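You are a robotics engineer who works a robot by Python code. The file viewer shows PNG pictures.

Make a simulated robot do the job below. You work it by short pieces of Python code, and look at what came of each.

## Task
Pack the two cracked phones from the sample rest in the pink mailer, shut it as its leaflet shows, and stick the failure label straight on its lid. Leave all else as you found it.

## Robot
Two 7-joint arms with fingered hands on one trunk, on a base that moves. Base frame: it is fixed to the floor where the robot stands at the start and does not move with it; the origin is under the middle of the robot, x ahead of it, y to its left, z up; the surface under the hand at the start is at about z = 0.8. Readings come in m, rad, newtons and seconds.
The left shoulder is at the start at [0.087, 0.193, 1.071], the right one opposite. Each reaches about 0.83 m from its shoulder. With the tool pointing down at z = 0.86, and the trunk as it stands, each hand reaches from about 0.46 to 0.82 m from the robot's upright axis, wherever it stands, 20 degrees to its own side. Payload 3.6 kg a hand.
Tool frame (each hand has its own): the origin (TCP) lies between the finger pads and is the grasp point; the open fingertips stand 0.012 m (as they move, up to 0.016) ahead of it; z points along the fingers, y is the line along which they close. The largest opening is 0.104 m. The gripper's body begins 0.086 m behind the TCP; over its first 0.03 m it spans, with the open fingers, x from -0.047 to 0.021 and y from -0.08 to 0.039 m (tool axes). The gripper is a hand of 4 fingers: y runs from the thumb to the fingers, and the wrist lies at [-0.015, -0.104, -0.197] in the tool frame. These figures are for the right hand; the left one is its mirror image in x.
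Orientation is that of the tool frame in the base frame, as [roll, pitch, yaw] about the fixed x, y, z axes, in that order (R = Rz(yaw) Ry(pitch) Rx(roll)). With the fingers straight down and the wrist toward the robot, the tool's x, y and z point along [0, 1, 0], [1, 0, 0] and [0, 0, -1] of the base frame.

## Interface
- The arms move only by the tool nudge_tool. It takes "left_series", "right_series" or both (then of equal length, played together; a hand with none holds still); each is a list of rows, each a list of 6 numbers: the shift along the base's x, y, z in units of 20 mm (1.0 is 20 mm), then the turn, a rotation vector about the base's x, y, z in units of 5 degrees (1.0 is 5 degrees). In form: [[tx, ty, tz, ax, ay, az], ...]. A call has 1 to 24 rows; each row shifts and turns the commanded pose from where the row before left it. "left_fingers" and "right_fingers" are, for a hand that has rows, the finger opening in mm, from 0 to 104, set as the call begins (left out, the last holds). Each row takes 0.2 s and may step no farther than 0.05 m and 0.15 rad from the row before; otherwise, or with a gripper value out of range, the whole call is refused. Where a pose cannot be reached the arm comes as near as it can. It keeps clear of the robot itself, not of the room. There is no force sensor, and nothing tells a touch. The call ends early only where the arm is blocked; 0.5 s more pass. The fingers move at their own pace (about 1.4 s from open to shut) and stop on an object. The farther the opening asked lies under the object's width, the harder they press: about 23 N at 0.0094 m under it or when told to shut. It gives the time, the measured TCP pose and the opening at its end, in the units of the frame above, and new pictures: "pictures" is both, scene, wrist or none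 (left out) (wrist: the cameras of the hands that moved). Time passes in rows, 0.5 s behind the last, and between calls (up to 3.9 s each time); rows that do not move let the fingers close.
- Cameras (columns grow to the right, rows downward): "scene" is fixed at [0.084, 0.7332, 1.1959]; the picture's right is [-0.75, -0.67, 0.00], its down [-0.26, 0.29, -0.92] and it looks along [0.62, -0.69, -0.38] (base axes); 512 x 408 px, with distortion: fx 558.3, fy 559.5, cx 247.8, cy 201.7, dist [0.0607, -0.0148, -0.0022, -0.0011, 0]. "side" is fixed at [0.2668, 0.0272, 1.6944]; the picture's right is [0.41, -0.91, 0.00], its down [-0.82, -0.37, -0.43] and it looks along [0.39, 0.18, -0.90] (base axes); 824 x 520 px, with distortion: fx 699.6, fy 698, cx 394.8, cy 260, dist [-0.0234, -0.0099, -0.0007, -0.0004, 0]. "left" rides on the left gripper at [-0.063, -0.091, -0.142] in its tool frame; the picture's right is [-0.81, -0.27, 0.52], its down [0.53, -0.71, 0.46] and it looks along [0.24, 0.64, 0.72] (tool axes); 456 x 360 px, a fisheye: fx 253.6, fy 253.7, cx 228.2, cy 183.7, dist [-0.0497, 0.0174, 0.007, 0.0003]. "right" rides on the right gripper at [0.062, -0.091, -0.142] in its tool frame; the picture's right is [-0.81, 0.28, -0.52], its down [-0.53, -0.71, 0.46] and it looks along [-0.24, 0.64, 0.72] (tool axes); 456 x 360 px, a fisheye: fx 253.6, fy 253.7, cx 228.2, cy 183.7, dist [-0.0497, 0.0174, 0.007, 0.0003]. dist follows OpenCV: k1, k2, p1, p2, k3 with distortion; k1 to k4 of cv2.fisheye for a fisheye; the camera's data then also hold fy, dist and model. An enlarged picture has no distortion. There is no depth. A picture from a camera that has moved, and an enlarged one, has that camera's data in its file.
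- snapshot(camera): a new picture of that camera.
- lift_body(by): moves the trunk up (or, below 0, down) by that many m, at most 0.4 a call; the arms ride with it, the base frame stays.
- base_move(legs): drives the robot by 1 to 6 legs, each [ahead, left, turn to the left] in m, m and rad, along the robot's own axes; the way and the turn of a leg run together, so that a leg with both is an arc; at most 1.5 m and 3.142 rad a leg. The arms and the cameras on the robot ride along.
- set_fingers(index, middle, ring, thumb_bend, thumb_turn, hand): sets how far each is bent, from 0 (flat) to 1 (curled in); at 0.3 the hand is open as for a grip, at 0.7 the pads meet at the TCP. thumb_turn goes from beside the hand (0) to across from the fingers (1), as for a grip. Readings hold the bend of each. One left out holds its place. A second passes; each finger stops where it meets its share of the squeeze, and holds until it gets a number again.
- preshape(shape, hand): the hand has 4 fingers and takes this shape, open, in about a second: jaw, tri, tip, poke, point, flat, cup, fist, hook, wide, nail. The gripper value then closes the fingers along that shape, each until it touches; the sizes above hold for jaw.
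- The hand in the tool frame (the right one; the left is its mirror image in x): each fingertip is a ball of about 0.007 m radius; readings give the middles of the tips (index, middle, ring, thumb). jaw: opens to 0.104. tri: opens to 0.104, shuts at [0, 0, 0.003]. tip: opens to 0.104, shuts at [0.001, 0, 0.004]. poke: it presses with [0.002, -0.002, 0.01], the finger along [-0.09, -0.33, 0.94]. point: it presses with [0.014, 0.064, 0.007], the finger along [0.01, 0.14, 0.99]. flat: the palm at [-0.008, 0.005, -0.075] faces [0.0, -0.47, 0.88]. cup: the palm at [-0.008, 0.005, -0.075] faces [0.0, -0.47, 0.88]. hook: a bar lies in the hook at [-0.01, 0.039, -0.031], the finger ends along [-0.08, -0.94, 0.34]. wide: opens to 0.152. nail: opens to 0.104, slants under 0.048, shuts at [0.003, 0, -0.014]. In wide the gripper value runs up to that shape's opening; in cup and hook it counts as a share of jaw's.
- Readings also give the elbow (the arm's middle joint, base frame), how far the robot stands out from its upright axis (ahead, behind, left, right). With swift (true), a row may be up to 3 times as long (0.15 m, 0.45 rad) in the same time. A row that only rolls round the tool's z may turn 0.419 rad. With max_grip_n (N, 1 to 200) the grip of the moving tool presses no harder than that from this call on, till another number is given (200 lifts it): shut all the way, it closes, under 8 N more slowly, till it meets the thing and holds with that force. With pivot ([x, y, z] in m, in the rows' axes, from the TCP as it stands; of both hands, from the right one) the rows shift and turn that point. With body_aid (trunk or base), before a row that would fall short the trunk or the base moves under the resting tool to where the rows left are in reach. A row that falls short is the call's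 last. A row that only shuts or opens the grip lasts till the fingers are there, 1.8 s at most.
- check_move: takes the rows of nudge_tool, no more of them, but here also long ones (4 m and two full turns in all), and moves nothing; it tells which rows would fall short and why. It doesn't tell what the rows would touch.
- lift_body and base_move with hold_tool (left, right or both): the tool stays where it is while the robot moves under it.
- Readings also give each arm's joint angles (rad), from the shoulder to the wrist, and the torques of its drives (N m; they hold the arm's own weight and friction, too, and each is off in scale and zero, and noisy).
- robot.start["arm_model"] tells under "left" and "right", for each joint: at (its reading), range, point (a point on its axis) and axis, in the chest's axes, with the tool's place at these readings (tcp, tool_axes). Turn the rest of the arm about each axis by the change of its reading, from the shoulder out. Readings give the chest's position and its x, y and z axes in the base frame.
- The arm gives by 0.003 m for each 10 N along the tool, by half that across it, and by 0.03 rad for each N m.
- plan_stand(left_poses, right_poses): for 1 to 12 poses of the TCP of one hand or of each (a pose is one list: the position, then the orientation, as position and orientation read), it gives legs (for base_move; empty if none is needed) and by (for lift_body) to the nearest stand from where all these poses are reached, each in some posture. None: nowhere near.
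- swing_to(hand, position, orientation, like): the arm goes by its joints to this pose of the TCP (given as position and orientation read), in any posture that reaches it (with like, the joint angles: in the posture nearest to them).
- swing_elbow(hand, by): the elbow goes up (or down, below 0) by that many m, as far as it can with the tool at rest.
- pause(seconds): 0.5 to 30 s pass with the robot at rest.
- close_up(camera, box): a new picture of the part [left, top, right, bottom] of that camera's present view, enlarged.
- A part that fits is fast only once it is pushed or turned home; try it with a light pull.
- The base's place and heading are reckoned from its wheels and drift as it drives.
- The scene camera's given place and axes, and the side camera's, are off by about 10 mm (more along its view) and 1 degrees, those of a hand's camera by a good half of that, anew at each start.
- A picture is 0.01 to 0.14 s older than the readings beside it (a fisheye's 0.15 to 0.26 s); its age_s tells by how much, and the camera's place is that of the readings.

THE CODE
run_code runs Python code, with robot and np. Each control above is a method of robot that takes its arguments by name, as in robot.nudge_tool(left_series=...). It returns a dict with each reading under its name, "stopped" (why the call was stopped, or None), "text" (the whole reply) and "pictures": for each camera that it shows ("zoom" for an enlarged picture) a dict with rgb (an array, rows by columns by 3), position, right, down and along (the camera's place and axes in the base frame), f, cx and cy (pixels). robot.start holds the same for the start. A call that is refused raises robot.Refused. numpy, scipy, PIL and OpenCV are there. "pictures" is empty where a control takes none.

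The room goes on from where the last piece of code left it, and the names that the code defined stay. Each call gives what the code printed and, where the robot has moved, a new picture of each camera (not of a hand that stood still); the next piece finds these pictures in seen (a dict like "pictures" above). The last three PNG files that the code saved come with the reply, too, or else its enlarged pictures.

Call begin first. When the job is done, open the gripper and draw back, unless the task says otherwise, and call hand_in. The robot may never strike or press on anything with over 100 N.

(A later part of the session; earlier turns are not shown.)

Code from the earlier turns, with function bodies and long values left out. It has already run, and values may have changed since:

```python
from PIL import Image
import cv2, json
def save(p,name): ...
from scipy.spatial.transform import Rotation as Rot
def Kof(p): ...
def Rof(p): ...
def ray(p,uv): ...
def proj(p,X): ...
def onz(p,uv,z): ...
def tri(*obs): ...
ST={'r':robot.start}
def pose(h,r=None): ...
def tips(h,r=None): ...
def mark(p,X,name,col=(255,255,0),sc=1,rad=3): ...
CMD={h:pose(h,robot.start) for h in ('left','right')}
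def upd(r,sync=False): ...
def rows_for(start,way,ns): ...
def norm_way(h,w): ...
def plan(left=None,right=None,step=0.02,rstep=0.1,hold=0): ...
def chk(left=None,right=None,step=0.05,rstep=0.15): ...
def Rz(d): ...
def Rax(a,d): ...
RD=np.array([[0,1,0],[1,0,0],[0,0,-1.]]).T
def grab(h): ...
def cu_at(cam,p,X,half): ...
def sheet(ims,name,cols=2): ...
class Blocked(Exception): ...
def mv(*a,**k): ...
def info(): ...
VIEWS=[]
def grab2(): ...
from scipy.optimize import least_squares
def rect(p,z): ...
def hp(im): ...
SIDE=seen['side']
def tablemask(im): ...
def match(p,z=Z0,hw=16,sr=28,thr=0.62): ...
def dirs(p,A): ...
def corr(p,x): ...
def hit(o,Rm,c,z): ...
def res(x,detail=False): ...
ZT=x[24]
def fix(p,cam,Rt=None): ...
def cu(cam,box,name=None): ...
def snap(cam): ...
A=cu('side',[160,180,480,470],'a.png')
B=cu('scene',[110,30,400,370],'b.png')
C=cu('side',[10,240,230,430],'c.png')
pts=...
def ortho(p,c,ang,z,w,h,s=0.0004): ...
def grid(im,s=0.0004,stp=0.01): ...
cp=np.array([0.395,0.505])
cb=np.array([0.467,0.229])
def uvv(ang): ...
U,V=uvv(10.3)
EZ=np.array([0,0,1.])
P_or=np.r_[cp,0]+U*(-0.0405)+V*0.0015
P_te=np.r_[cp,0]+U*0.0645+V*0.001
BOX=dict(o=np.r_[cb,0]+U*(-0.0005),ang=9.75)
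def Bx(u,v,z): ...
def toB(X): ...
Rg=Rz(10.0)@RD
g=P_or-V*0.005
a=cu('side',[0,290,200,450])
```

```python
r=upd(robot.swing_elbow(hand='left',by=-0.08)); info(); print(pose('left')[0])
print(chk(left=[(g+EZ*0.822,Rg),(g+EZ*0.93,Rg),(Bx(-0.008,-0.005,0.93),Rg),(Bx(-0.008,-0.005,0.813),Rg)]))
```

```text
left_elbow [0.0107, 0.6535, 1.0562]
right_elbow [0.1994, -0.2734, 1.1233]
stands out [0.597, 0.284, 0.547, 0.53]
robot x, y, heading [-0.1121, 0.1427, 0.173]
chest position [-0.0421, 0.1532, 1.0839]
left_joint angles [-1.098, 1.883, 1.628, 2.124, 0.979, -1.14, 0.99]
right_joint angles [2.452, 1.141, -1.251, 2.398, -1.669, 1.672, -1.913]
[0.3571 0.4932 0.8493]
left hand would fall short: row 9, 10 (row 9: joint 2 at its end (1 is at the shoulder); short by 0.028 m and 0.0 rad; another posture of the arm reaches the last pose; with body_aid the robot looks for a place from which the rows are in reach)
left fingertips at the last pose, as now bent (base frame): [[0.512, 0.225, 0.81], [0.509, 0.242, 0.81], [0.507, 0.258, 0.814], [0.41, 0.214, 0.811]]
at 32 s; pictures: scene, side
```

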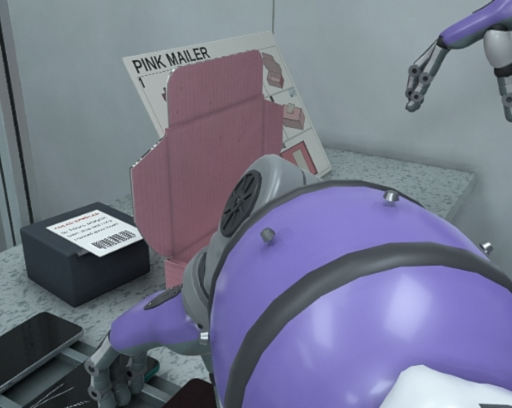

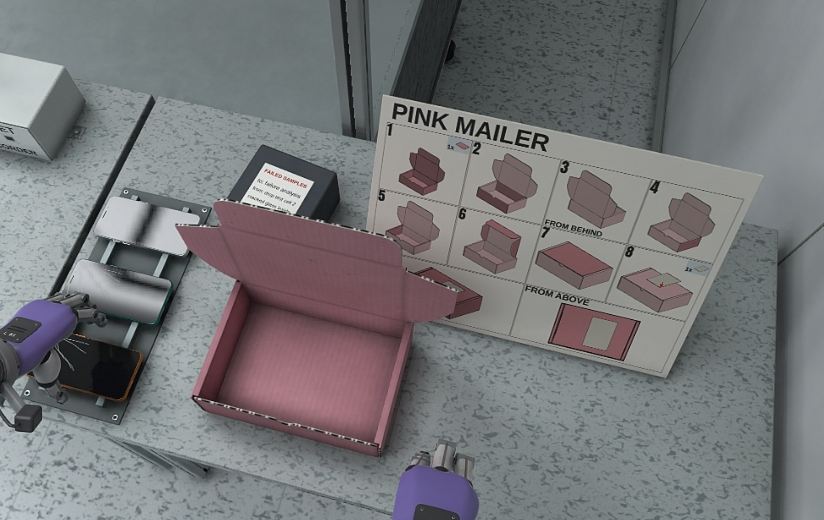

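```python
AM=robot.start['arm_model']
def chest(r=None):
    r=r or ST['r']; return np.array(r['chest position']),np.array(r['chest axes']).T
def fk(h,q,ch=None):
    m=AM[h]; R=np.eye(3); t=np.zeros(3); pts=[]
    for i in range(7):
        p=np.array(m['point'][i]); a=np.array(m['axis'][i]); pts.append(R@p+t)
        Ri=Rot.from_rotvec(a/np.linalg.norm(a)*(q[i]-m['at'][i])).as_matrix()
        t=R@(p-Ri@p)+t; R=R@Ri
    c,Rc=ch or chest()
    return c+Rc@(R@np.array(m['tcp'])+t),Rc@R@np.array(m['tool_axes']).T,np.array(pts)@Rc.T+c
def ik(h,P,R,q0,ch=None,w=0.003):
    lo,hi=np.array(AM[h]['range']).T; q0=np.clip(q0,lo+.04,hi-.04)
    def f(q):
        p,r,_=fk(h,q,ch); return np.r_[(p-P),0.2*Rot.from_matrix(r@R.T).as_rotvec(),w*(q-q0)]
    s=least_squares(f,q0,bounds=(lo+.02,hi-.02)); return s.x,np.linalg.norm(s.fun[:6])
for h in ('left','right'):
    p,r,pt=fk(h,ST['r'][h+'_joint angles']); print(p-pose(h)[0],np.degrees(Rot.from_matrix(r@pose(h)[1].T).as_rotvec()),pt[[1,3,5]])
q=np.array([2.04,1.26,-1.51,2.1,0.98,-1.14,0.99])
for P in (g+EZ*0.98,g+EZ*0.822,P_te+EZ*0.822,Bx(-0.008,-0.005,0.93),Bx(-0.008,-0.005,0.813)):
    q,e=ik('left',P,Rg,q); print(q,e,fk('left',q)[2][3])
```

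```text
[ 0.0005 -0.0005  0.0017] [-0.0362  0.0753  0.153 ] [[-0.0593  0.3457  1.0727]
 [ 0.0115  0.6507  1.0591]
 [ 0.2519  0.4898  1.0481]]
[ 0.0014 -0.0009  0.0013] [-0.0047 -0.0533 -0.0067] [[ 0.0077 -0.0336  1.0727]
 [ 0.1992 -0.2761  1.125 ]
 [ 0.2359 -0.0052  1.2203]]
[ 2.2877  1.2208 -1.3525  2.0674  1.2822 -1.4121  0.8497] 3.390827076908173e-05 [0.0212 0.6478 1.095 ]
[ 1.9748  1.2567 -1.5335  2.1141  0.9022 -1.0872  1.0227] 5.512215351222312e-05 [0.0107 0.6504 1.05  ]
[ 2.0059  1.001  -1.5167  1.6594  1.0256 -1.0081  0.807 ] 5.688421382987896e-05 [0.0853 0.6222 1.0432]
[ 2.2441  0.3489 -1.4924  1.7216  1.0255 -1.5301  1.362 ] 6.333451553295762e-05 [0.2243 0.4765 1.0982]
[ 2.0532  0.3487 -1.6277  1.7164  0.8066 -1.3903  1.4614] 2.211445285275539e-05 [0.2233 0.4762 1.0365]
at 32 s; pictures: none, as the robot has not moved
```

```python
def eul(R): return list(map(float,Rot.from_matrix(R).as_euler('xyz')))
Ph=np.array([0.30,0.52,1.0])
mv(left=[(g+EZ*0.95,Rg),(Ph,Rg)],step=0.03)
qa=np.array(ST['r']['left_joint angles']); qb,e=ik('left',Ph,Rg,np.r_[qa[0]+np.pi,np.pi-qa[1],qa[2]-np.pi,qa[3:]]); print(qa,qb)
for s in np.linspace(0,1,7): print(fk('left',qa+(qb-qa)*s)[0])
```

```text
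left at [0.3001 0.5204 1.001 ] err mm [0.1 0.4 1. ] rot err deg [-0.  -0.4 -0.3] grip 0.0875
[-0.593  1.733  1.607  2.178  1.407 -1.405  0.778] [ 2.5493  1.4019 -1.5352  2.1771  1.4061 -1.413   0.7871]
[0.2999 0.5208 1.0002]
[0.2838 0.5525 1.0047]
[0.2716 0.5703 1.0002]
[0.2708 0.5683 0.9913]
[0.2806 0.5507 0.9863]
[0.293  0.5294 0.9894]
[0.3  0.52 1.  ]
at 34 s; pictures: scene, left, side
```

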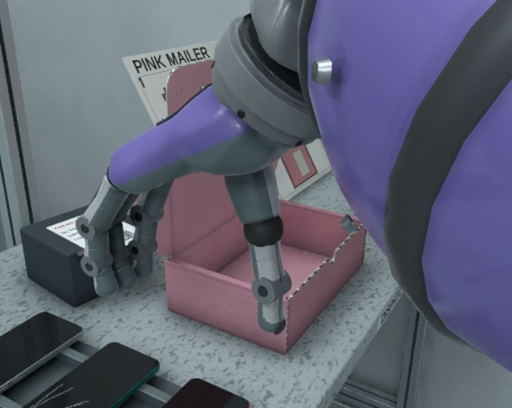

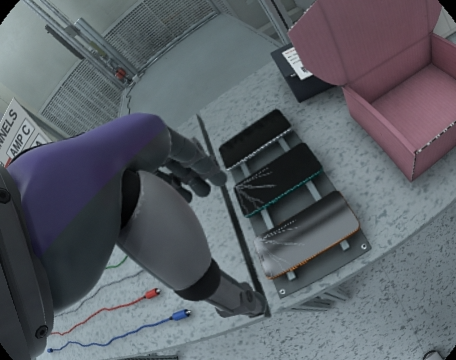

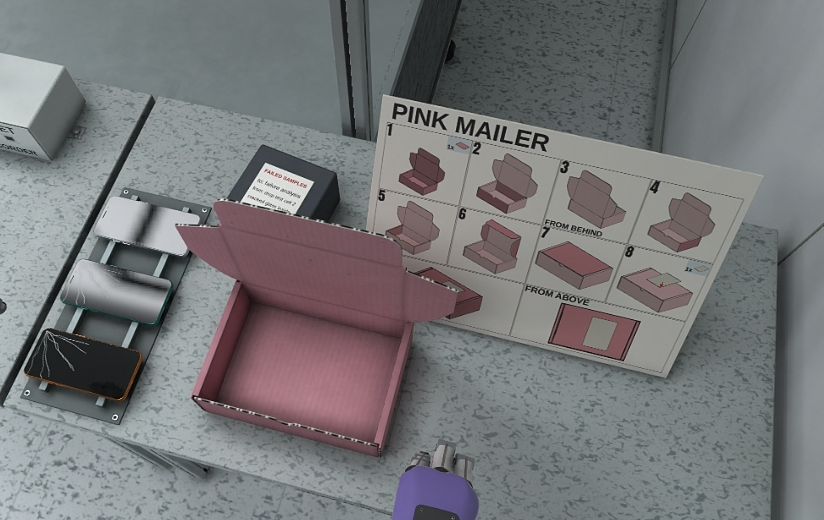

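```python
r=upd(robot.swing_to(hand='left',position=list(map(float,Ph)),orientation=eul(Rg),like=list(map(float,qb)))); info(); print(pose('left')[0])
assert not r['stopped']
t=chk(left=[(g+EZ*0.9,Rg),(g+EZ*0.822,Rg),(g+EZ*0.93,Rg),(Bx(-0.008,-0.005,0.93),Rg),(Bx(-0.008,-0.005,0.813),Rg)]); print(t)
mv(left=[(g+EZ*0.9,Rg),(g+EZ*0.85,Rg)],lf=86)
mv(left=(g+EZ*0.8235,Rg),step=0.007)
print(tips('left'))
a=cu('side',[0,290,200,450]); mark(a,tips('left'),'a.png')
b=cu('left',[160,140,340,340],'b.png')
```

```text
left_elbow [-0.0391, 0.6604, 1.106]
right_elbow [0.1958, -0.2747, 1.1232]
stands out [0.546, 0.284, 0.562, 0.53]
robot x, y, heading [-0.1121, 0.1427, 0.173]
chest position [-0.0427, 0.1548, 1.0852]
left_joint angles [-0.613, 1.737, 1.625, 2.182, 1.401, -1.415, 0.787]
right_joint angles [2.452, 1.143, -1.26, 2.402, -1.674, 1.665, -1.911]
[0.301  0.5201 0.9992]
left hand would fall short: row 13, 14, 17 (row 13: joint 2 at its end (1 is at the shoulder); short by 0.025 m and 0.0 rad; another posture of the arm reaches the last pose; with body_aid the robot looks for a place from which the rows are in reach)
left fingertips at the last pose, as now bent (base frame): [[0.511, 0.225, 0.809], [0.508, 0.242, 0.809], [0.506, 0.258, 0.813], [0.408, 0.213, 0.81]]
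left at [0.3543 0.495  0.8497] err mm [-1.5  0.7 -0.3] rot err deg [ 0.1 -0.1  0.1] grip 0.0852
left at [0.3555 0.4935 0.8244] err mm [-0.3 -0.8  0.9] rot err deg [ 0.1 -0.1  0.1] grip 0.0852
[[0.4058 0.4969 0.821 ]
 [0.4032 0.5134 0.8202]
 [0.4008 0.5288 0.825 ]
 [0.3055 0.4846 0.8207]]
at 43 s; pictures: scene, left, side, a.png, b.png
```

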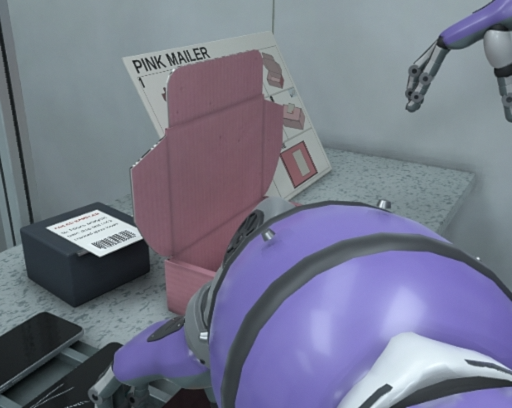

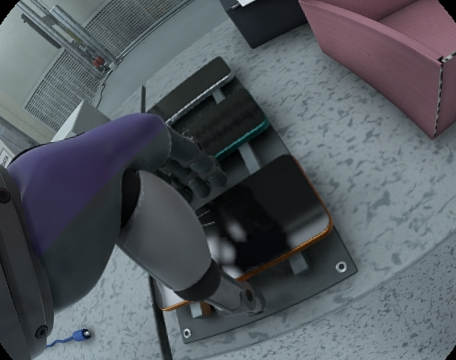

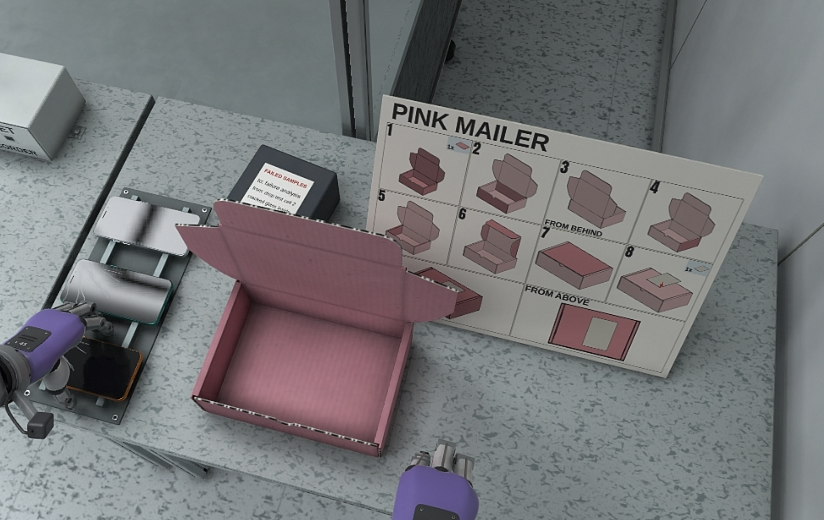

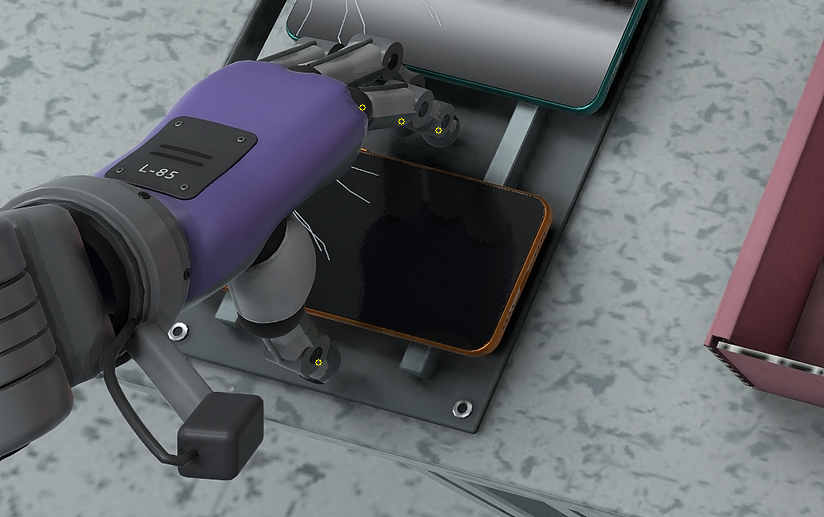

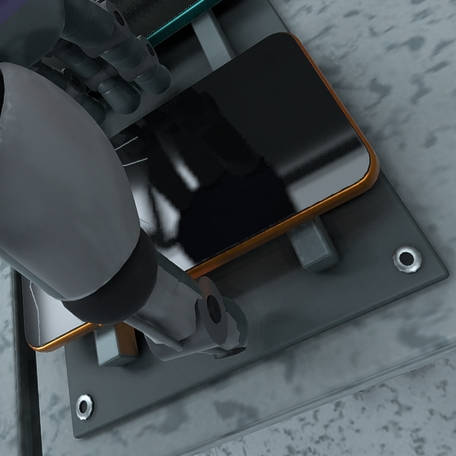

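```python
mv(left=[(g+EZ*0.95,Rg),(Ph,Rg)],step=0.03)
qa=np.array(ST['r']['left_joint angles']); Ph2=np.array([0.33,0.45,1.04])
qb,e=ik('left',Ph2,Rg,np.array([2.3,1.1,-1.5,2.2,1.4,-1.5,0.9])); print(qa,qb,e)
for s in np.linspace(0,1,7): print(fk('left',qa+(qb-qa)*s)[0])
t0=ST['r']['t']
r=upd(robot.swing_to(hand='left',position=list(map(float,Ph2)),orientation=eul(Rg),like=list(map(float,qb))),sync=True); print(t0,r['text'])
```

```text
left at [0.2993 0.5203 1.0018] err mm [-0.7  0.3  1.8] rot err deg [ 0.2 -0.3 -0. ] grip 0.0852
[-0.414  1.738  1.421  2.178  1.421 -1.386  0.791] [ 2.4913  1.1326 -1.3572  2.1231  1.4153 -1.5744  0.9754] 9.419692493614976e-06
[0.2997 0.5206 1.0013]
[0.2777 0.5614 1.0043]
[0.2689 0.5718 0.9955]
[0.2804 0.5506 0.9879]
[0.303  0.5091 0.9934]
[0.3218 0.4678 1.0122]
[0.33 0.45 1.04]
44.9 t: 50.4
left_position: [0.3302, 0.4485, 1.0394]
left_orientation: [3.14, 0.002, 1.747]
left_grip_width: 0.0852
left_shape: jaw
left_bend: [0.37, 0.37, 0.37, 0.38, 0.98]
left_fingertips: [[-0.0055, 0.0501, 0.0035], [0.0112, 0.0504, 0.0044], [0.0268, 0.0508, -0.0004], [0.0, -0.0508, 0.0036]]
left_joint angles: [-0.759, 2.019, 1.902, 2.131, 1.384, -1.618, 0.974]
left_joint torques: [11.86, 1.28, 5.77, -2.02, -0.51, 0.51, 0.06]
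left_elbow: [0.0425, 0.6396, 1.1188]
right_position: [0.3343, 0.0295, 1.021]
right_orientation: [-3.131, -0.003, 1.748]
right_grip_width: 0.1037
right_shape: jaw
right_bend: [0.3, 0.3, 0.3, 0.3, 0.97]
right_fingertips: [[0.0059, 0.0579, 0.003], [-0.0115, 0.0591, 0.004], [-0.0282, 0.0595, 0.0004], [-0.0002, -0.0596, 0.0017]]
right_joint angles: [2.442, 1.143, -1.253, 2.402, -1.676, 1.669, -1.911]
right_joint torques: [9.8, -0.91, 6.02, -2.7, -0.75, -0.1, -0.02]
right_elbow: [0.1974, -0.2759, 1.124]
trunk travel left (down, up): [-0.3, 0.236]
robot x, y, heading: [-0.1121, 0.1428, 0.173]
stands out: [0.562, 0.283, 0.532, 0.53]
chest position: [-0.0417, 0.1543, 1.0857]
chest axes: [[0.8158, 0.1442, -0.56], [-0.1741, 0.9847, 0.0], [0.5514, 0.0975, 0.8285]]
at 50 s; pictures: scene, left, side
```

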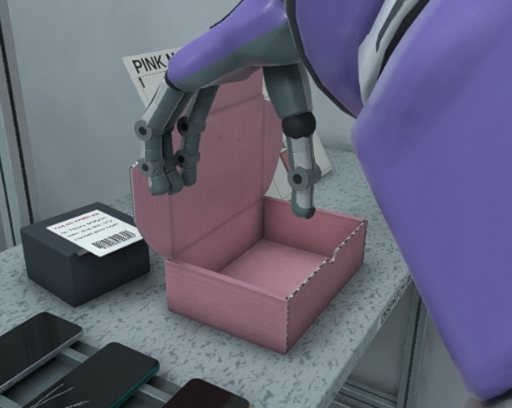

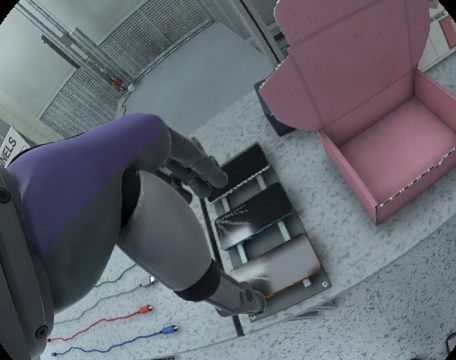

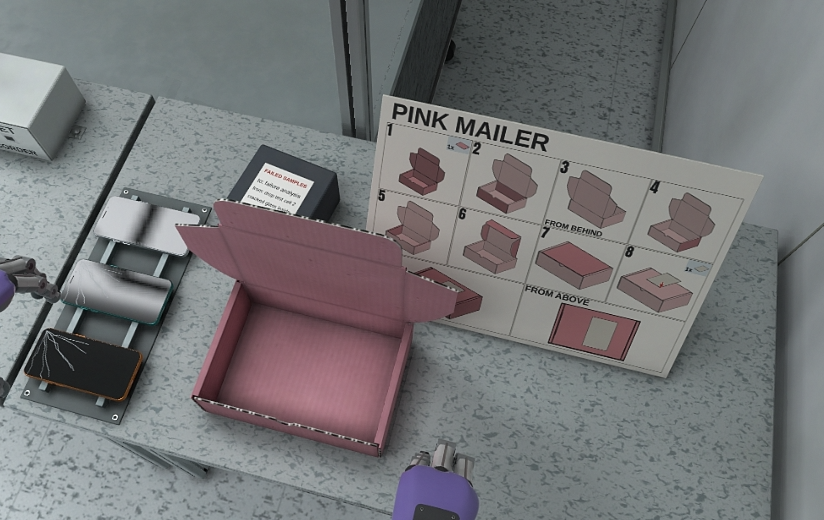

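```python
qa=np.array(ST['r']['left_joint angles'])
Q=[np.array(q) for q in ([-0.4,1.5,1.42,2.18,1.42,-1.4,0.8],[0.5,1.45,0.55,2.18,1.42,-1.4,0.8],[1.4,1.4,-0.35,2.18,1.42,-1.4,0.8],[2.3,1.3,-1.3,2.18,1.42,-1.4,0.8])]
for q in Q:
    p,R,pt=fk('left',q); print(p,np.degrees(Rot.from_matrix(R@Rg.T).as_rotvec()),pt[3],pt[5])
```

```text
[0.2609 0.5798 0.9896] [-6.9703 -1.68   12.2546] [-0.1056  0.6567  1.0745] [0.1503 0.5772 1.184 ]
[0.275  0.5586 0.9885] [-11.4802  -3.735    9.5532] [-0.0909  0.6576  1.0499] [0.1558 0.5753 1.177 ]
[0.301  0.5122 0.9918] [-11.548   -3.4025   1.8434] [-0.0489  0.6592  1.0508] [0.1835 0.5443 1.1794]
[0.3174 0.4708 0.9925] [-2.8238  0.6804 -6.4507] [-0.0032  0.6544  1.0971] [0.2151 0.4889 1.1906]
at 50 s; pictures: none, as the robot has not moved
```

```python
for q in Q:
    p,R,pt=fk('left',q)
    r=upd(robot.swing_to(hand='left',position=list(map(float,p)),orientation=eul(R),like=list(map(float,q))),sync=True); print(r['t'],r['left_joint angles'],r['left_position'])
    if r['stopped'] or abs(r['left_joint angles'][0]-q[0])>0.7: break
```

```text
51.9 [-0.752, 1.508, 1.77, 2.178, 1.431, -1.384, 0.812] [0.2606, 0.5789, 0.99]
54.7 [0.499, 1.457, 0.553, 2.182, 1.428, -1.4, 0.803] [0.2735, 0.5574, 0.983]
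56.9 [1.365, 1.391, -0.321, 2.18, 1.412, -1.401, 0.799] [0.3007, 0.5124, 0.9848]
58.9 [2.152, 1.292, -1.15, 2.183, 1.398, -1.428, 0.792] [0.3148, 0.4702, 0.9893]
at 59 s; pictures: scene, left, side
```

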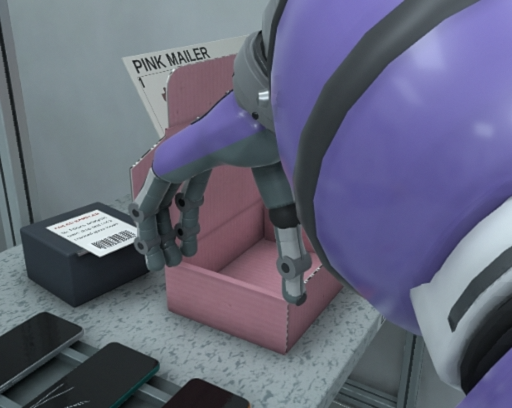

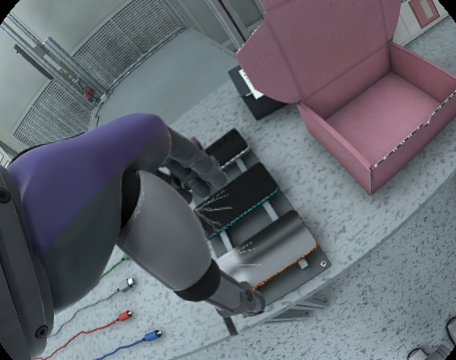

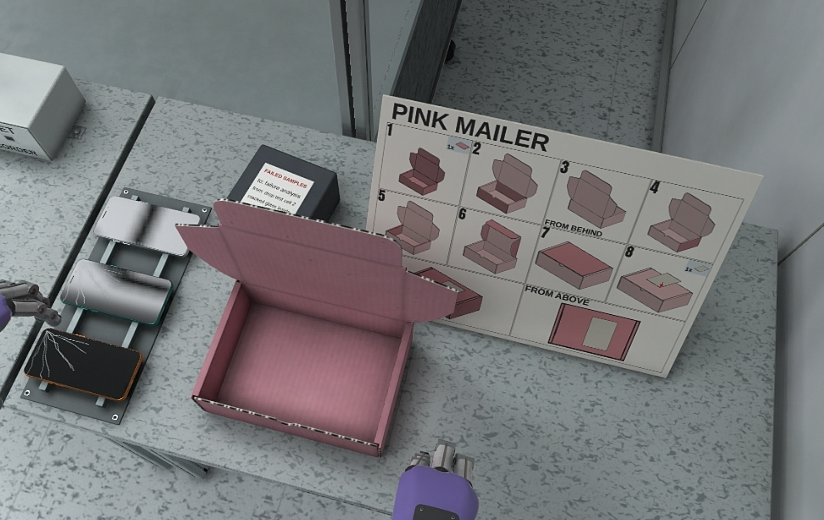

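```python
def resync(*hs):
    for h in hs: CMD[h]=pose(h)
mv(left=(g+EZ*0.92,Rg)); resync('left')
print(chk(left=[(g+EZ*0.822,Rg),(g+EZ*0.93,Rg),(Bx(-0.008,-0.005,0.93),Rg),(Bx(-0.008,-0.005,0.813),Rg)]))
mv(left=(g+EZ*0.85,Rg)); resync('left')
mv(left=(g+EZ*0.8235,Rg),step=0.007)
r=mv(left=(None,None),lf=0,hold=4,max_grip_n=14); print(tips('left'))
mv(left=(g+EZ*0.845,Rg),step=0.006); print(tips('left'))
b=cu('left',[160,140,340,340],'b.png')
```

```text
left at [0.3551 0.4941 0.9196] err mm [-0.7 -0.2 -0.4] rot err deg [0.1 0.2 0.1] grip 0.0852
every row is in reach
left fingertips at the last pose, as now bent (base frame): [[0.511, 0.226, 0.81], [0.508, 0.243, 0.81], [0.506, 0.259, 0.814], [0.411, 0.215, 0.811]]
left at [0.356  0.4944 0.85  ] err mm [0.2 0.1 0. ] rot err deg [0.2 0.2 0.1] grip 0.0852
left at [0.3576 0.495  0.824 ] err mm [1.8 0.7 0.5] rot err deg [ 0.  -0.4  0.1] grip 0.0852
left at [0.3575 0.495  0.8243] err mm [1.7 0.7 0.8] rot err deg [ 0.  -0.4  0.1] grip 0.0625
[[0.3952 0.495  0.821 ]
 [0.3944 0.5125 0.821 ]
 [0.3915 0.5278 0.8246]
 [0.3197 0.488  0.8214]]
left at [0.3576 0.495  0.8454] err mm [1.8 0.7 0.4] rot err deg [ 0.  -0.6  0.1] grip 0.0478
[[0.3886 0.495  0.8436]
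 [0.3896 0.5115 0.8426]
 [0.3872 0.528  0.8457]
 [0.3326 0.4905 0.8434]]
at 67 s; pictures: scene, left, side, b.png
```

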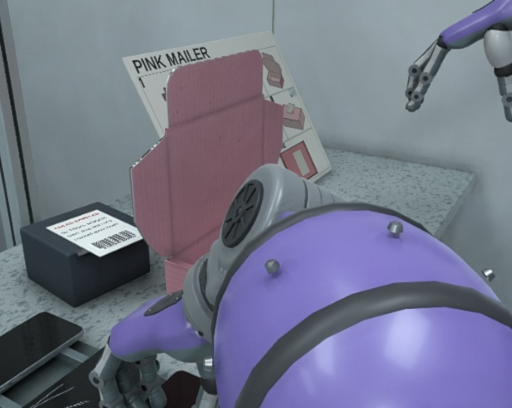

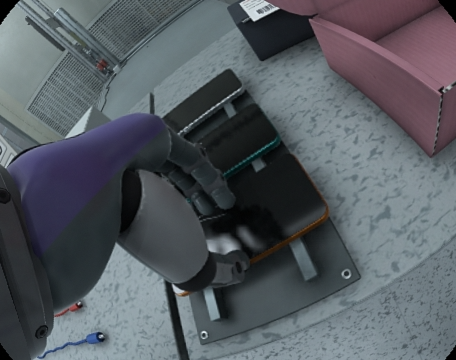

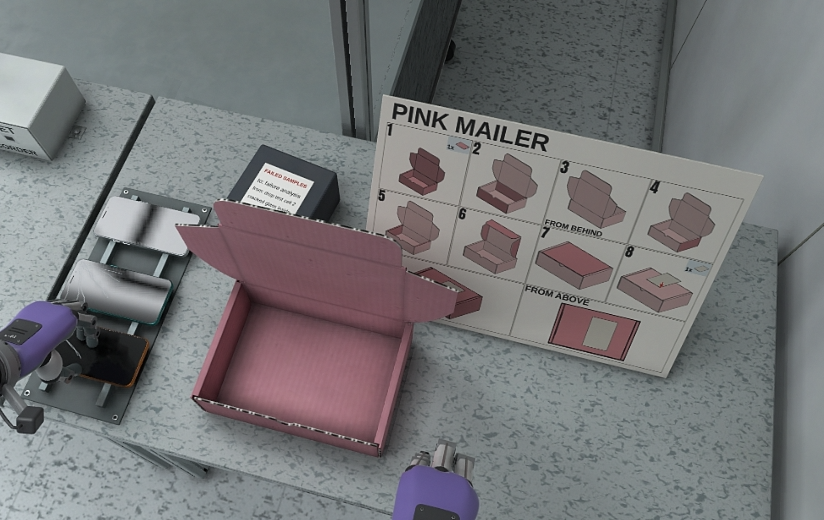

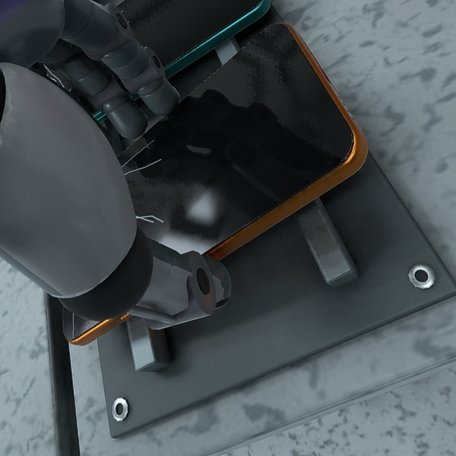

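```python
print(ST['r']['left_grip_width'],ST['r']['left_bend'])
a=cu('side',[0,280,200,440]); mark(a,tips('left'),'a.png')
b=cu('left',[160,140,340,340]); mark(b,tips('left'),'b.png',sc=2)
c=cu('scene',[60,310,260,408],'c.png')
```

```text
0.0478 [0.53, 0.5, 0.49, 0.55, 1.0]
at 68 s; pictures: a.png, b.png, c.png
```

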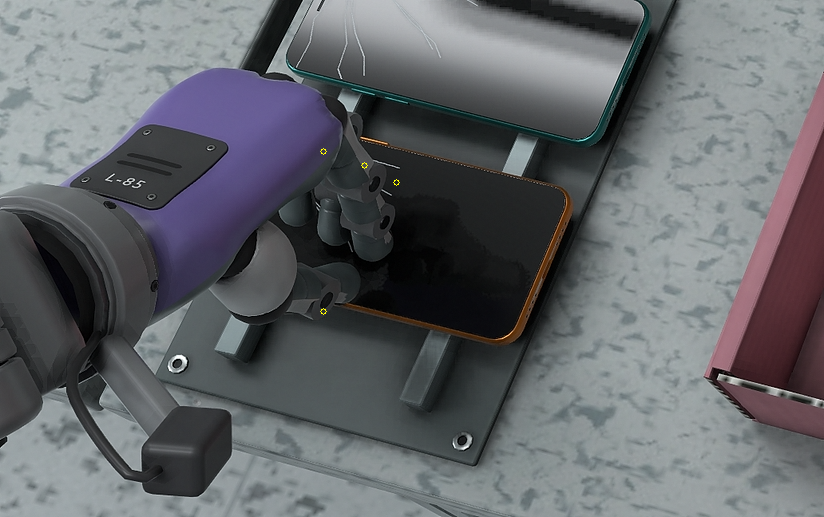

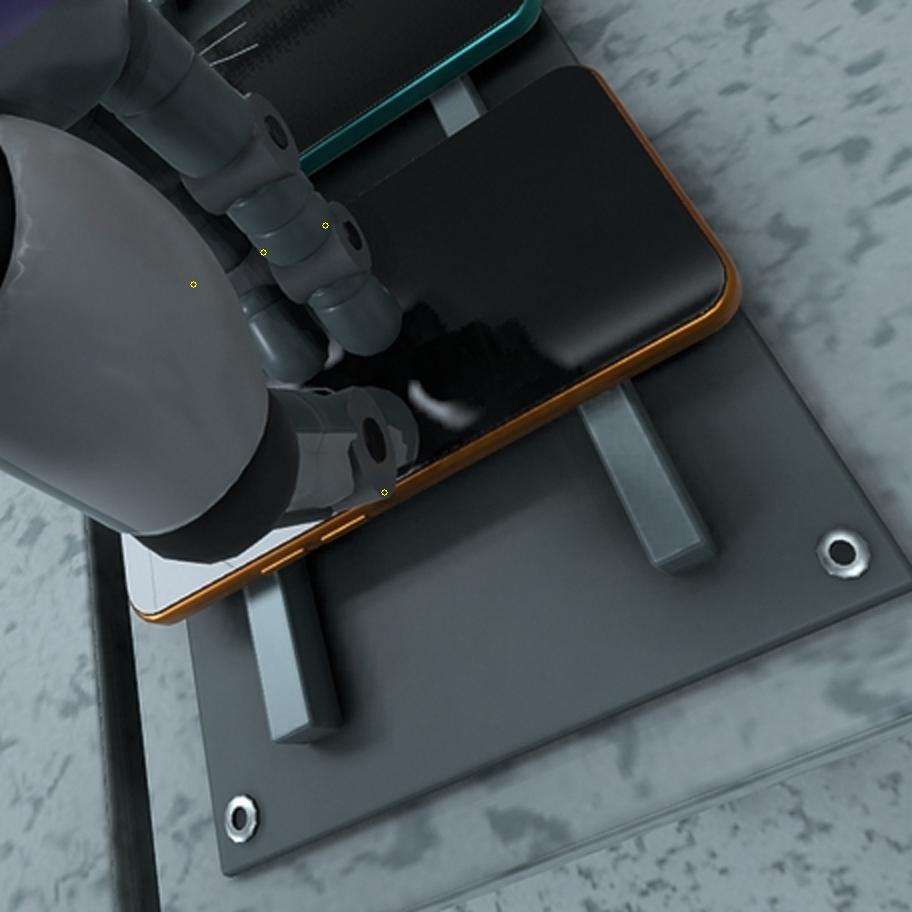

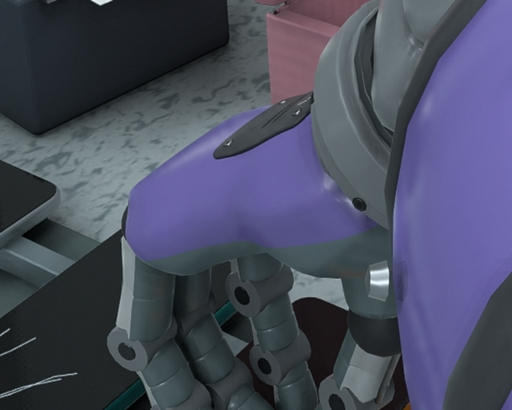

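```python
h2=lambda u,v:((u+.5)/2-.5,(v+.5)/2-.5)
print('screwR',tri((a,(462,441)),(b,h2(843,552))))
print('screwL',tri((a,(178,364)),(b,h2(241,818))))
print('railR top near-left',tri((a,(400,400)),(b,h2(656,566))))
print('railL top near-left',tri((a,(215,350)),(b,h2(275,741))))
mv(left=(g+EZ*0.90,Rg),lf=84,step=0.01)
C=cu('side',[10,240,230,430]); D=cu('left',[170,130,350,310])
sheet([grid(ortho(C,cp,10.3,0.8235,500,650)),grid(ortho(D,cp,10.3,0.8235,500,650))],'a.png')
```

```text
screwR (array([0.314 , 0.4292, 0.8067]), [0.0001, 0.0001])
screwL (array([0.2934, 0.5528, 0.8036]), [0.0001, 0.0001])
railR top near-left (array([0.317 , 0.4567, 0.8155]), [0.0001, 0.0001])
railL top near-left (array([0.304 , 0.5374, 0.8125]), [0.0002, 0.0002])
left at [0.3567 0.4952 0.9017] err mm [0.9 0.9 1.7] rot err deg [ 0.  -0.6  0.1] grip 0.0852
at 70 s; pictures: scene, left, side, a.png
```

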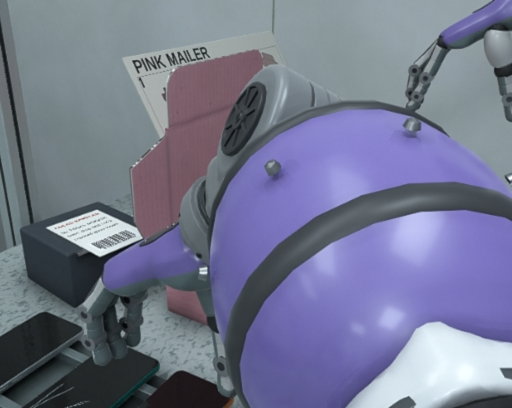

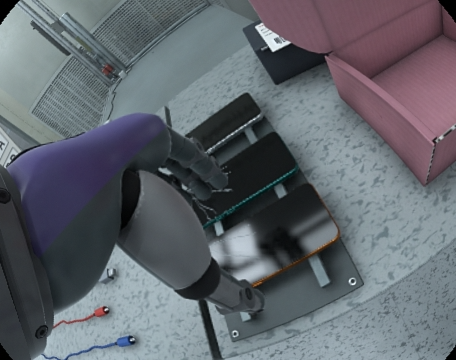

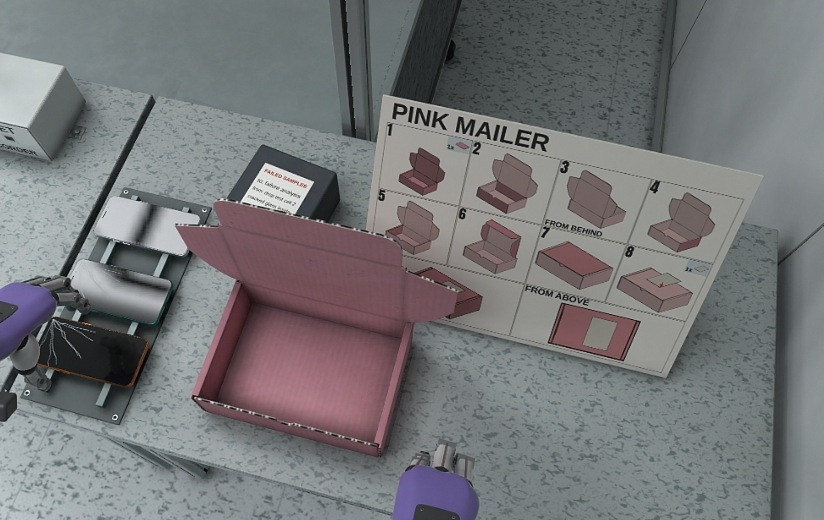

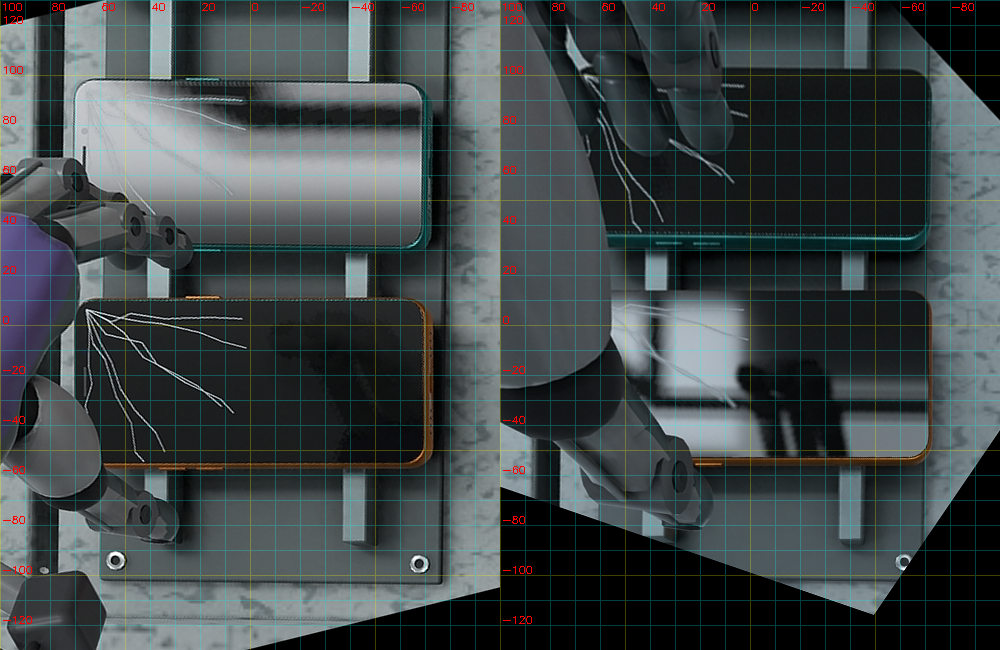

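```python
SIDEq=fix(SIDE,'side'); Z0=ZT
refim=rect(SIDEq,ZT); ref=hp(refim); mref=tablemask(refim)
def locate(h,verbose=True):
    p=snap(h); m=match(p,z=ZT,sr=14)
    if m is None or len(m[0])<15: print('few matches'); return p,None
    c=dirs(p,m[0]); W=m[1]
    def f(x):
        o,Rm=corr(p,x); cc=(W-o)@Rm.T; cc/=np.linalg.norm(cc,axis=1)[:,None]
        return np.r_[((cc-c)*p['f']/0.4).ravel(),x[:3]/0.002,x[3:]/0.005]
    s=least_squares(f,np.zeros(6),loss='soft_l1',x_scale=0.003); o,Rm=corr(p,s.x)
    dR=Rm.T@Rof(p); dT=lambda X:(np.array(X)-p['position'])@dR.T+o
    P,R=pose(h)
    if verbose: print(h,'n',len(W),'TCP true-read mm',np.round((dT(P)-P)*1000,1),'rot deg',np.round(np.degrees(Rot.from_matrix(dR).as_rotvec()),2))
    def app(q):
        q=dict(q); Rn=Rof(q)@dR.T; q.update(position=dT(q['position']),right=Rn[0],down=Rn[1],along=Rn[2]); return q
    return app(p),app
p,app=locate('left'); D2=app(D)
for nm,uv in (('orange',(275,325)),('teal',(375,125))):
    zs=np.arange(0.81,0.84,0.0005); sc=[]
    for z in zs:
        c0=onz(C,uv,z) if nm=='teal' else np.r_[cp,0]+U*(-0.02)+V*0.015
        if nm=='teal': c0=np.r_[cp,0]+U*(0.045)+V*0.04
        i1=hp(ortho(C,c0,10,z,60,60));i2=hp(ortho(D2,c0,10,z,60,60)); sc.append(np.corrcoef(i1.ravel(),i2.ravel())[0,1])
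    print(nm,zs[np.argmax(sc)],max(sc))
sheet([grid(ortho(C,cp,10.3,0.8235,500,650)),grid(ortho(D2,cp,10.3,0.8235,500,650))],'a.png')
```

```text
left n 97 TCP true-read mm [-1.1  0.8 -3.9] rot deg [0.1 0.  0.1]
orange 0.8324999999999976 0.23372100312888422
teal 0.8249999999999984 0.1603333512584746
at 70 s; pictures: a.png
```

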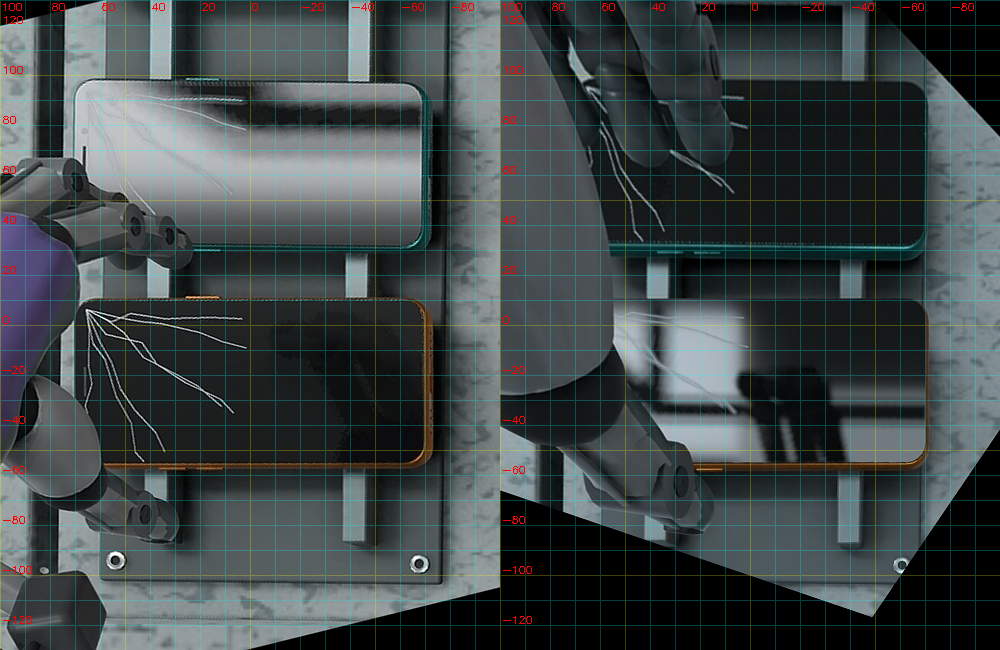

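```python
def balls(p,X,name=None,sc=1,r=0.007,col=(255,255,0),gam=1):
    im=np.ascontiguousarray(p['rgb']).astype(np.uint8).copy()
    if gam!=1: im=(255*(im/255.)**gam).astype(np.uint8)
    if sc!=1: im=cv2.resize(im,None,fx=sc,fy=sc,interpolation=cv2.INTER_CUBIC)
    for x in X:
        d=x-p['position']; d/=np.linalg.norm(d); e1=np.cross(d,[0.3,0.2,1]); e1/=np.linalg.norm(e1); e2=np.cross(d,e1)
        t=np.linspace(0,2*np.pi,40)[:,None]; uv=(proj(p,x+r*(np.cos(t)*e1+np.sin(t)*e2))+.5)*sc-.5
        if np.abs(uv).max()<1e4: cv2.polylines(im,[np.round(uv*16).astype(np.int32)],True,col,1,cv2.LINE_AA,4)
    if name: Image.fromarray(im).save(name)
    return im
T=tips('left'); T2=T+np.array([-1.1,0.8,-3.9])/1000
z1=cu('left',[170,140,250,220]); z2=cu('left',[210,255,290,335])
sheet([balls(z1,T,gam=0.6),balls(z2,T,gam=0.6)],'a.png')
z3=cu('side',[10,265,120,400]); balls(z3,T2,'b.png')
z4=cu('scene',[70,290,170,380]); balls(z4,T2,'c.png',gam=0.7)
```

```text
at 70 s; pictures: a.png, b.png, c.png
```

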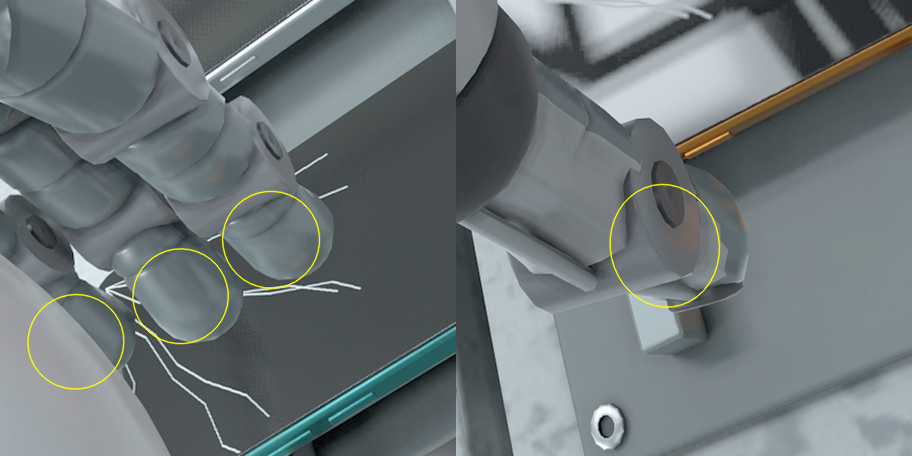

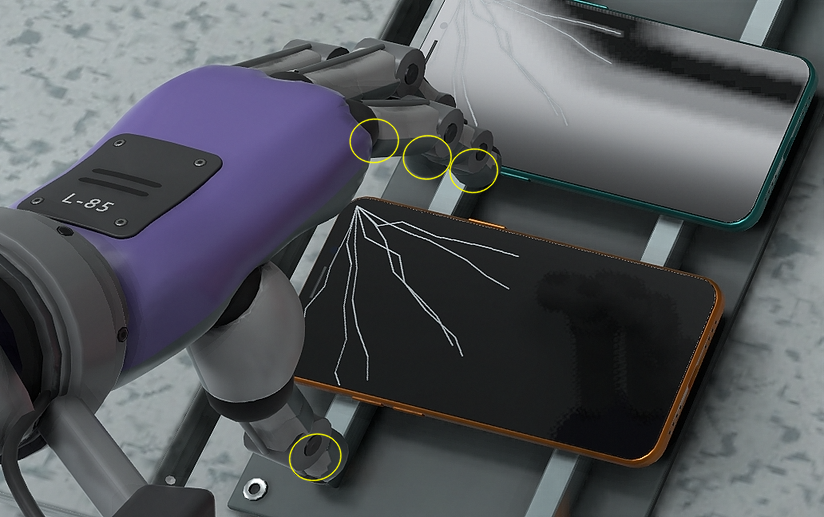

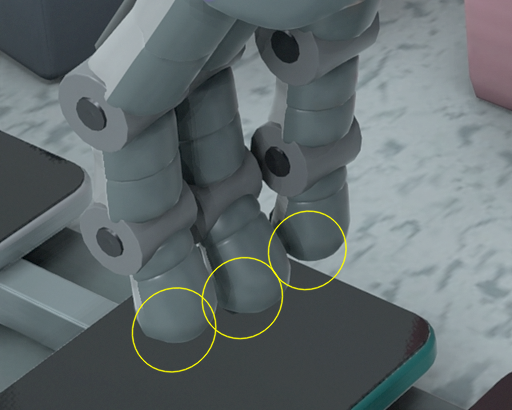

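```python
P_or=np.r_[cp,0]+U*(-0.0235)+V*0.0; g=P_or-V*0.004
mv(left=(g+EZ*0.86,Rg),lf=76); resync('left')
mv(left=(g+EZ*0.84,Rg),step=0.01)
print(ST['r']['left_fingertips'], (tips('left')-np.r_[cp,0])@np.c_[U,V,EZ])
mv(left=(g+EZ*0.8190,Rg),step=0.005)
print((tips('left')-np.r_[cp,0])@np.c_[U,V,EZ])
a=cu('side',[20,290,160,420]); balls(a,tips('left'),'a.png')
b=cu('left',[170,150,310,330]); balls(b,[],'b.png',sc=2,gam=0.7)
```

```text
left at [0.3749 0.4966 0.8599] err mm [ 2.3 -0.3 -0.1] rot err deg [-0.  -0.4  0.1] grip 0.0765
left at [0.3707 0.4987 0.8416] err mm [-1.9  1.8  1.6] rot err deg [0.1 0.3 0.1] grip 0.0741
[[-0.0062, 0.0444, 0.0038], [0.0104, 0.0446, 0.0035], [0.027, 0.0466, -0.0004], [0.0002, -0.0458, 0.0031]] [[ 0.0193 -0.0082  0.8376]
 [ 0.0196  0.0084  0.8379]
 [ 0.0217  0.025   0.8419]
 [-0.0708 -0.0015  0.8387]]
left at [0.3723 0.498  0.8215] err mm [-0.3  1.1  2.5] rot err deg [0.2 0.  0.2] grip 0.0741
[[ 0.0208 -0.0091  0.8177]
 [ 0.021   0.0075  0.8181]
 [ 0.0231  0.0241  0.822 ]
 [-0.0694 -0.0025  0.8184]]
at 73 s; pictures: scene, left, side, a.png, b.png
```

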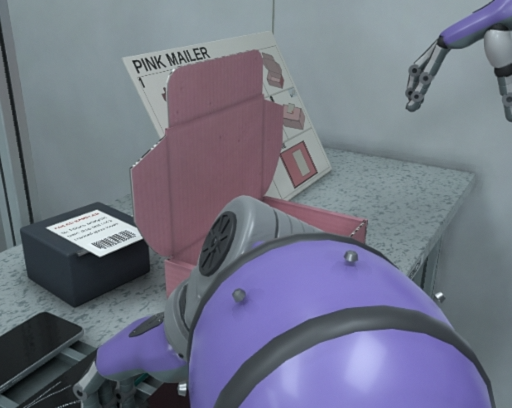

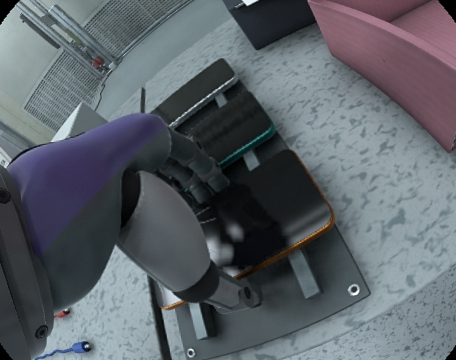

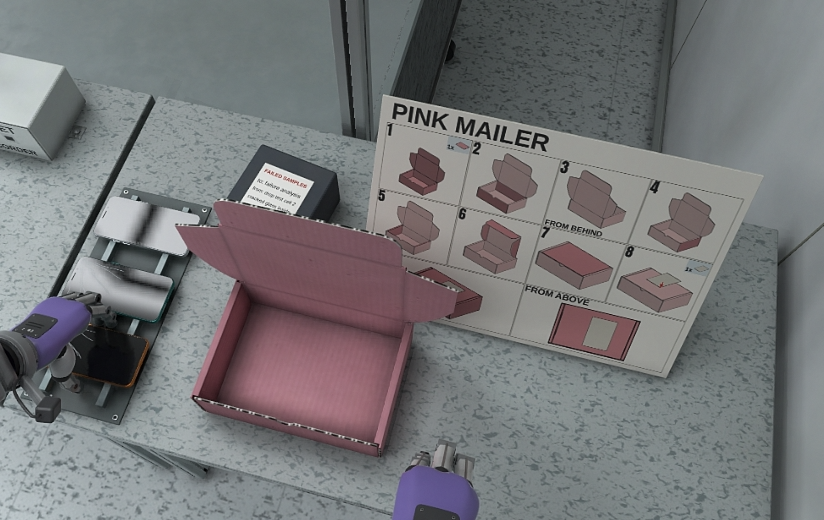

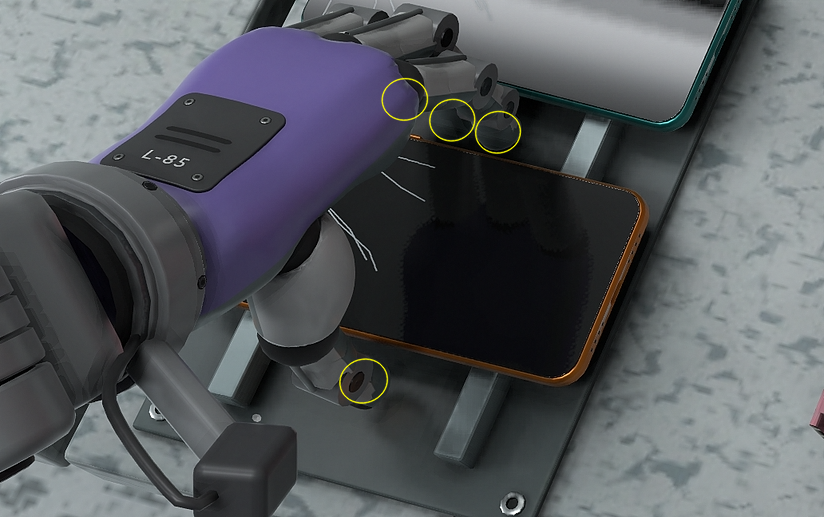

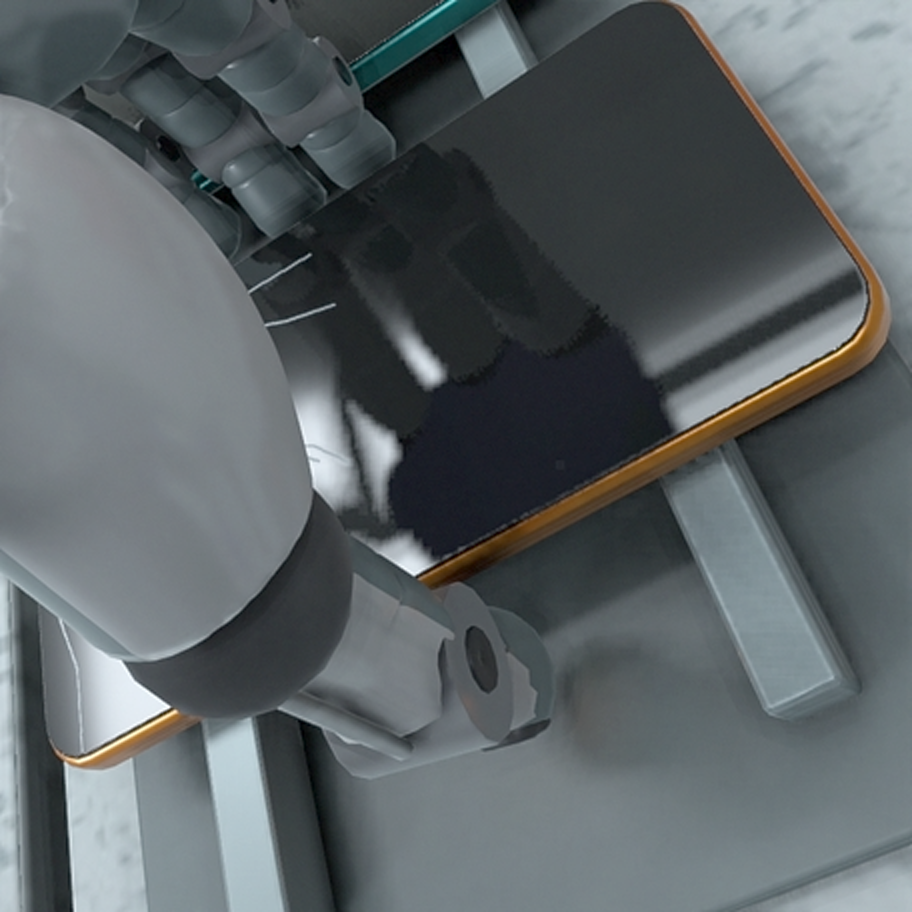

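```python
mv(left=(CMD['left'][0]-EZ*0.005,Rg),step=0.003)
b1=cu('left',[170,150,310,330])
r=mv(left=(None,None),lf=0,hold=4,max_grip_n=14); print((tips('left')-np.r_[cp,0])@np.c_[U,V,EZ])
b2=cu('left',[170,150,310,330])
sheet([balls(b1,[],gam=0.7),balls(b2,[],gam=0.7)],'b.png')
```

```text
left at [0.3721 0.4974 0.82  ] err mm [-0.5  0.5  6. ] rot err deg [ 0.4 -0.8  0.2] grip 0.0741
left at [0.3706 0.4978 0.8154] err mm [-2.   0.9  1.4] rot err deg [-0.   0.3  0.1] grip 0.0522
[[ 0.01   -0.0087  0.8122]
 [ 0.006   0.0081  0.8122]
 [ 0.0112  0.0255  0.8145]
 [-0.0594 -0.0019  0.8127]]
at 76 s; pictures: scene, left, side, b.png
```

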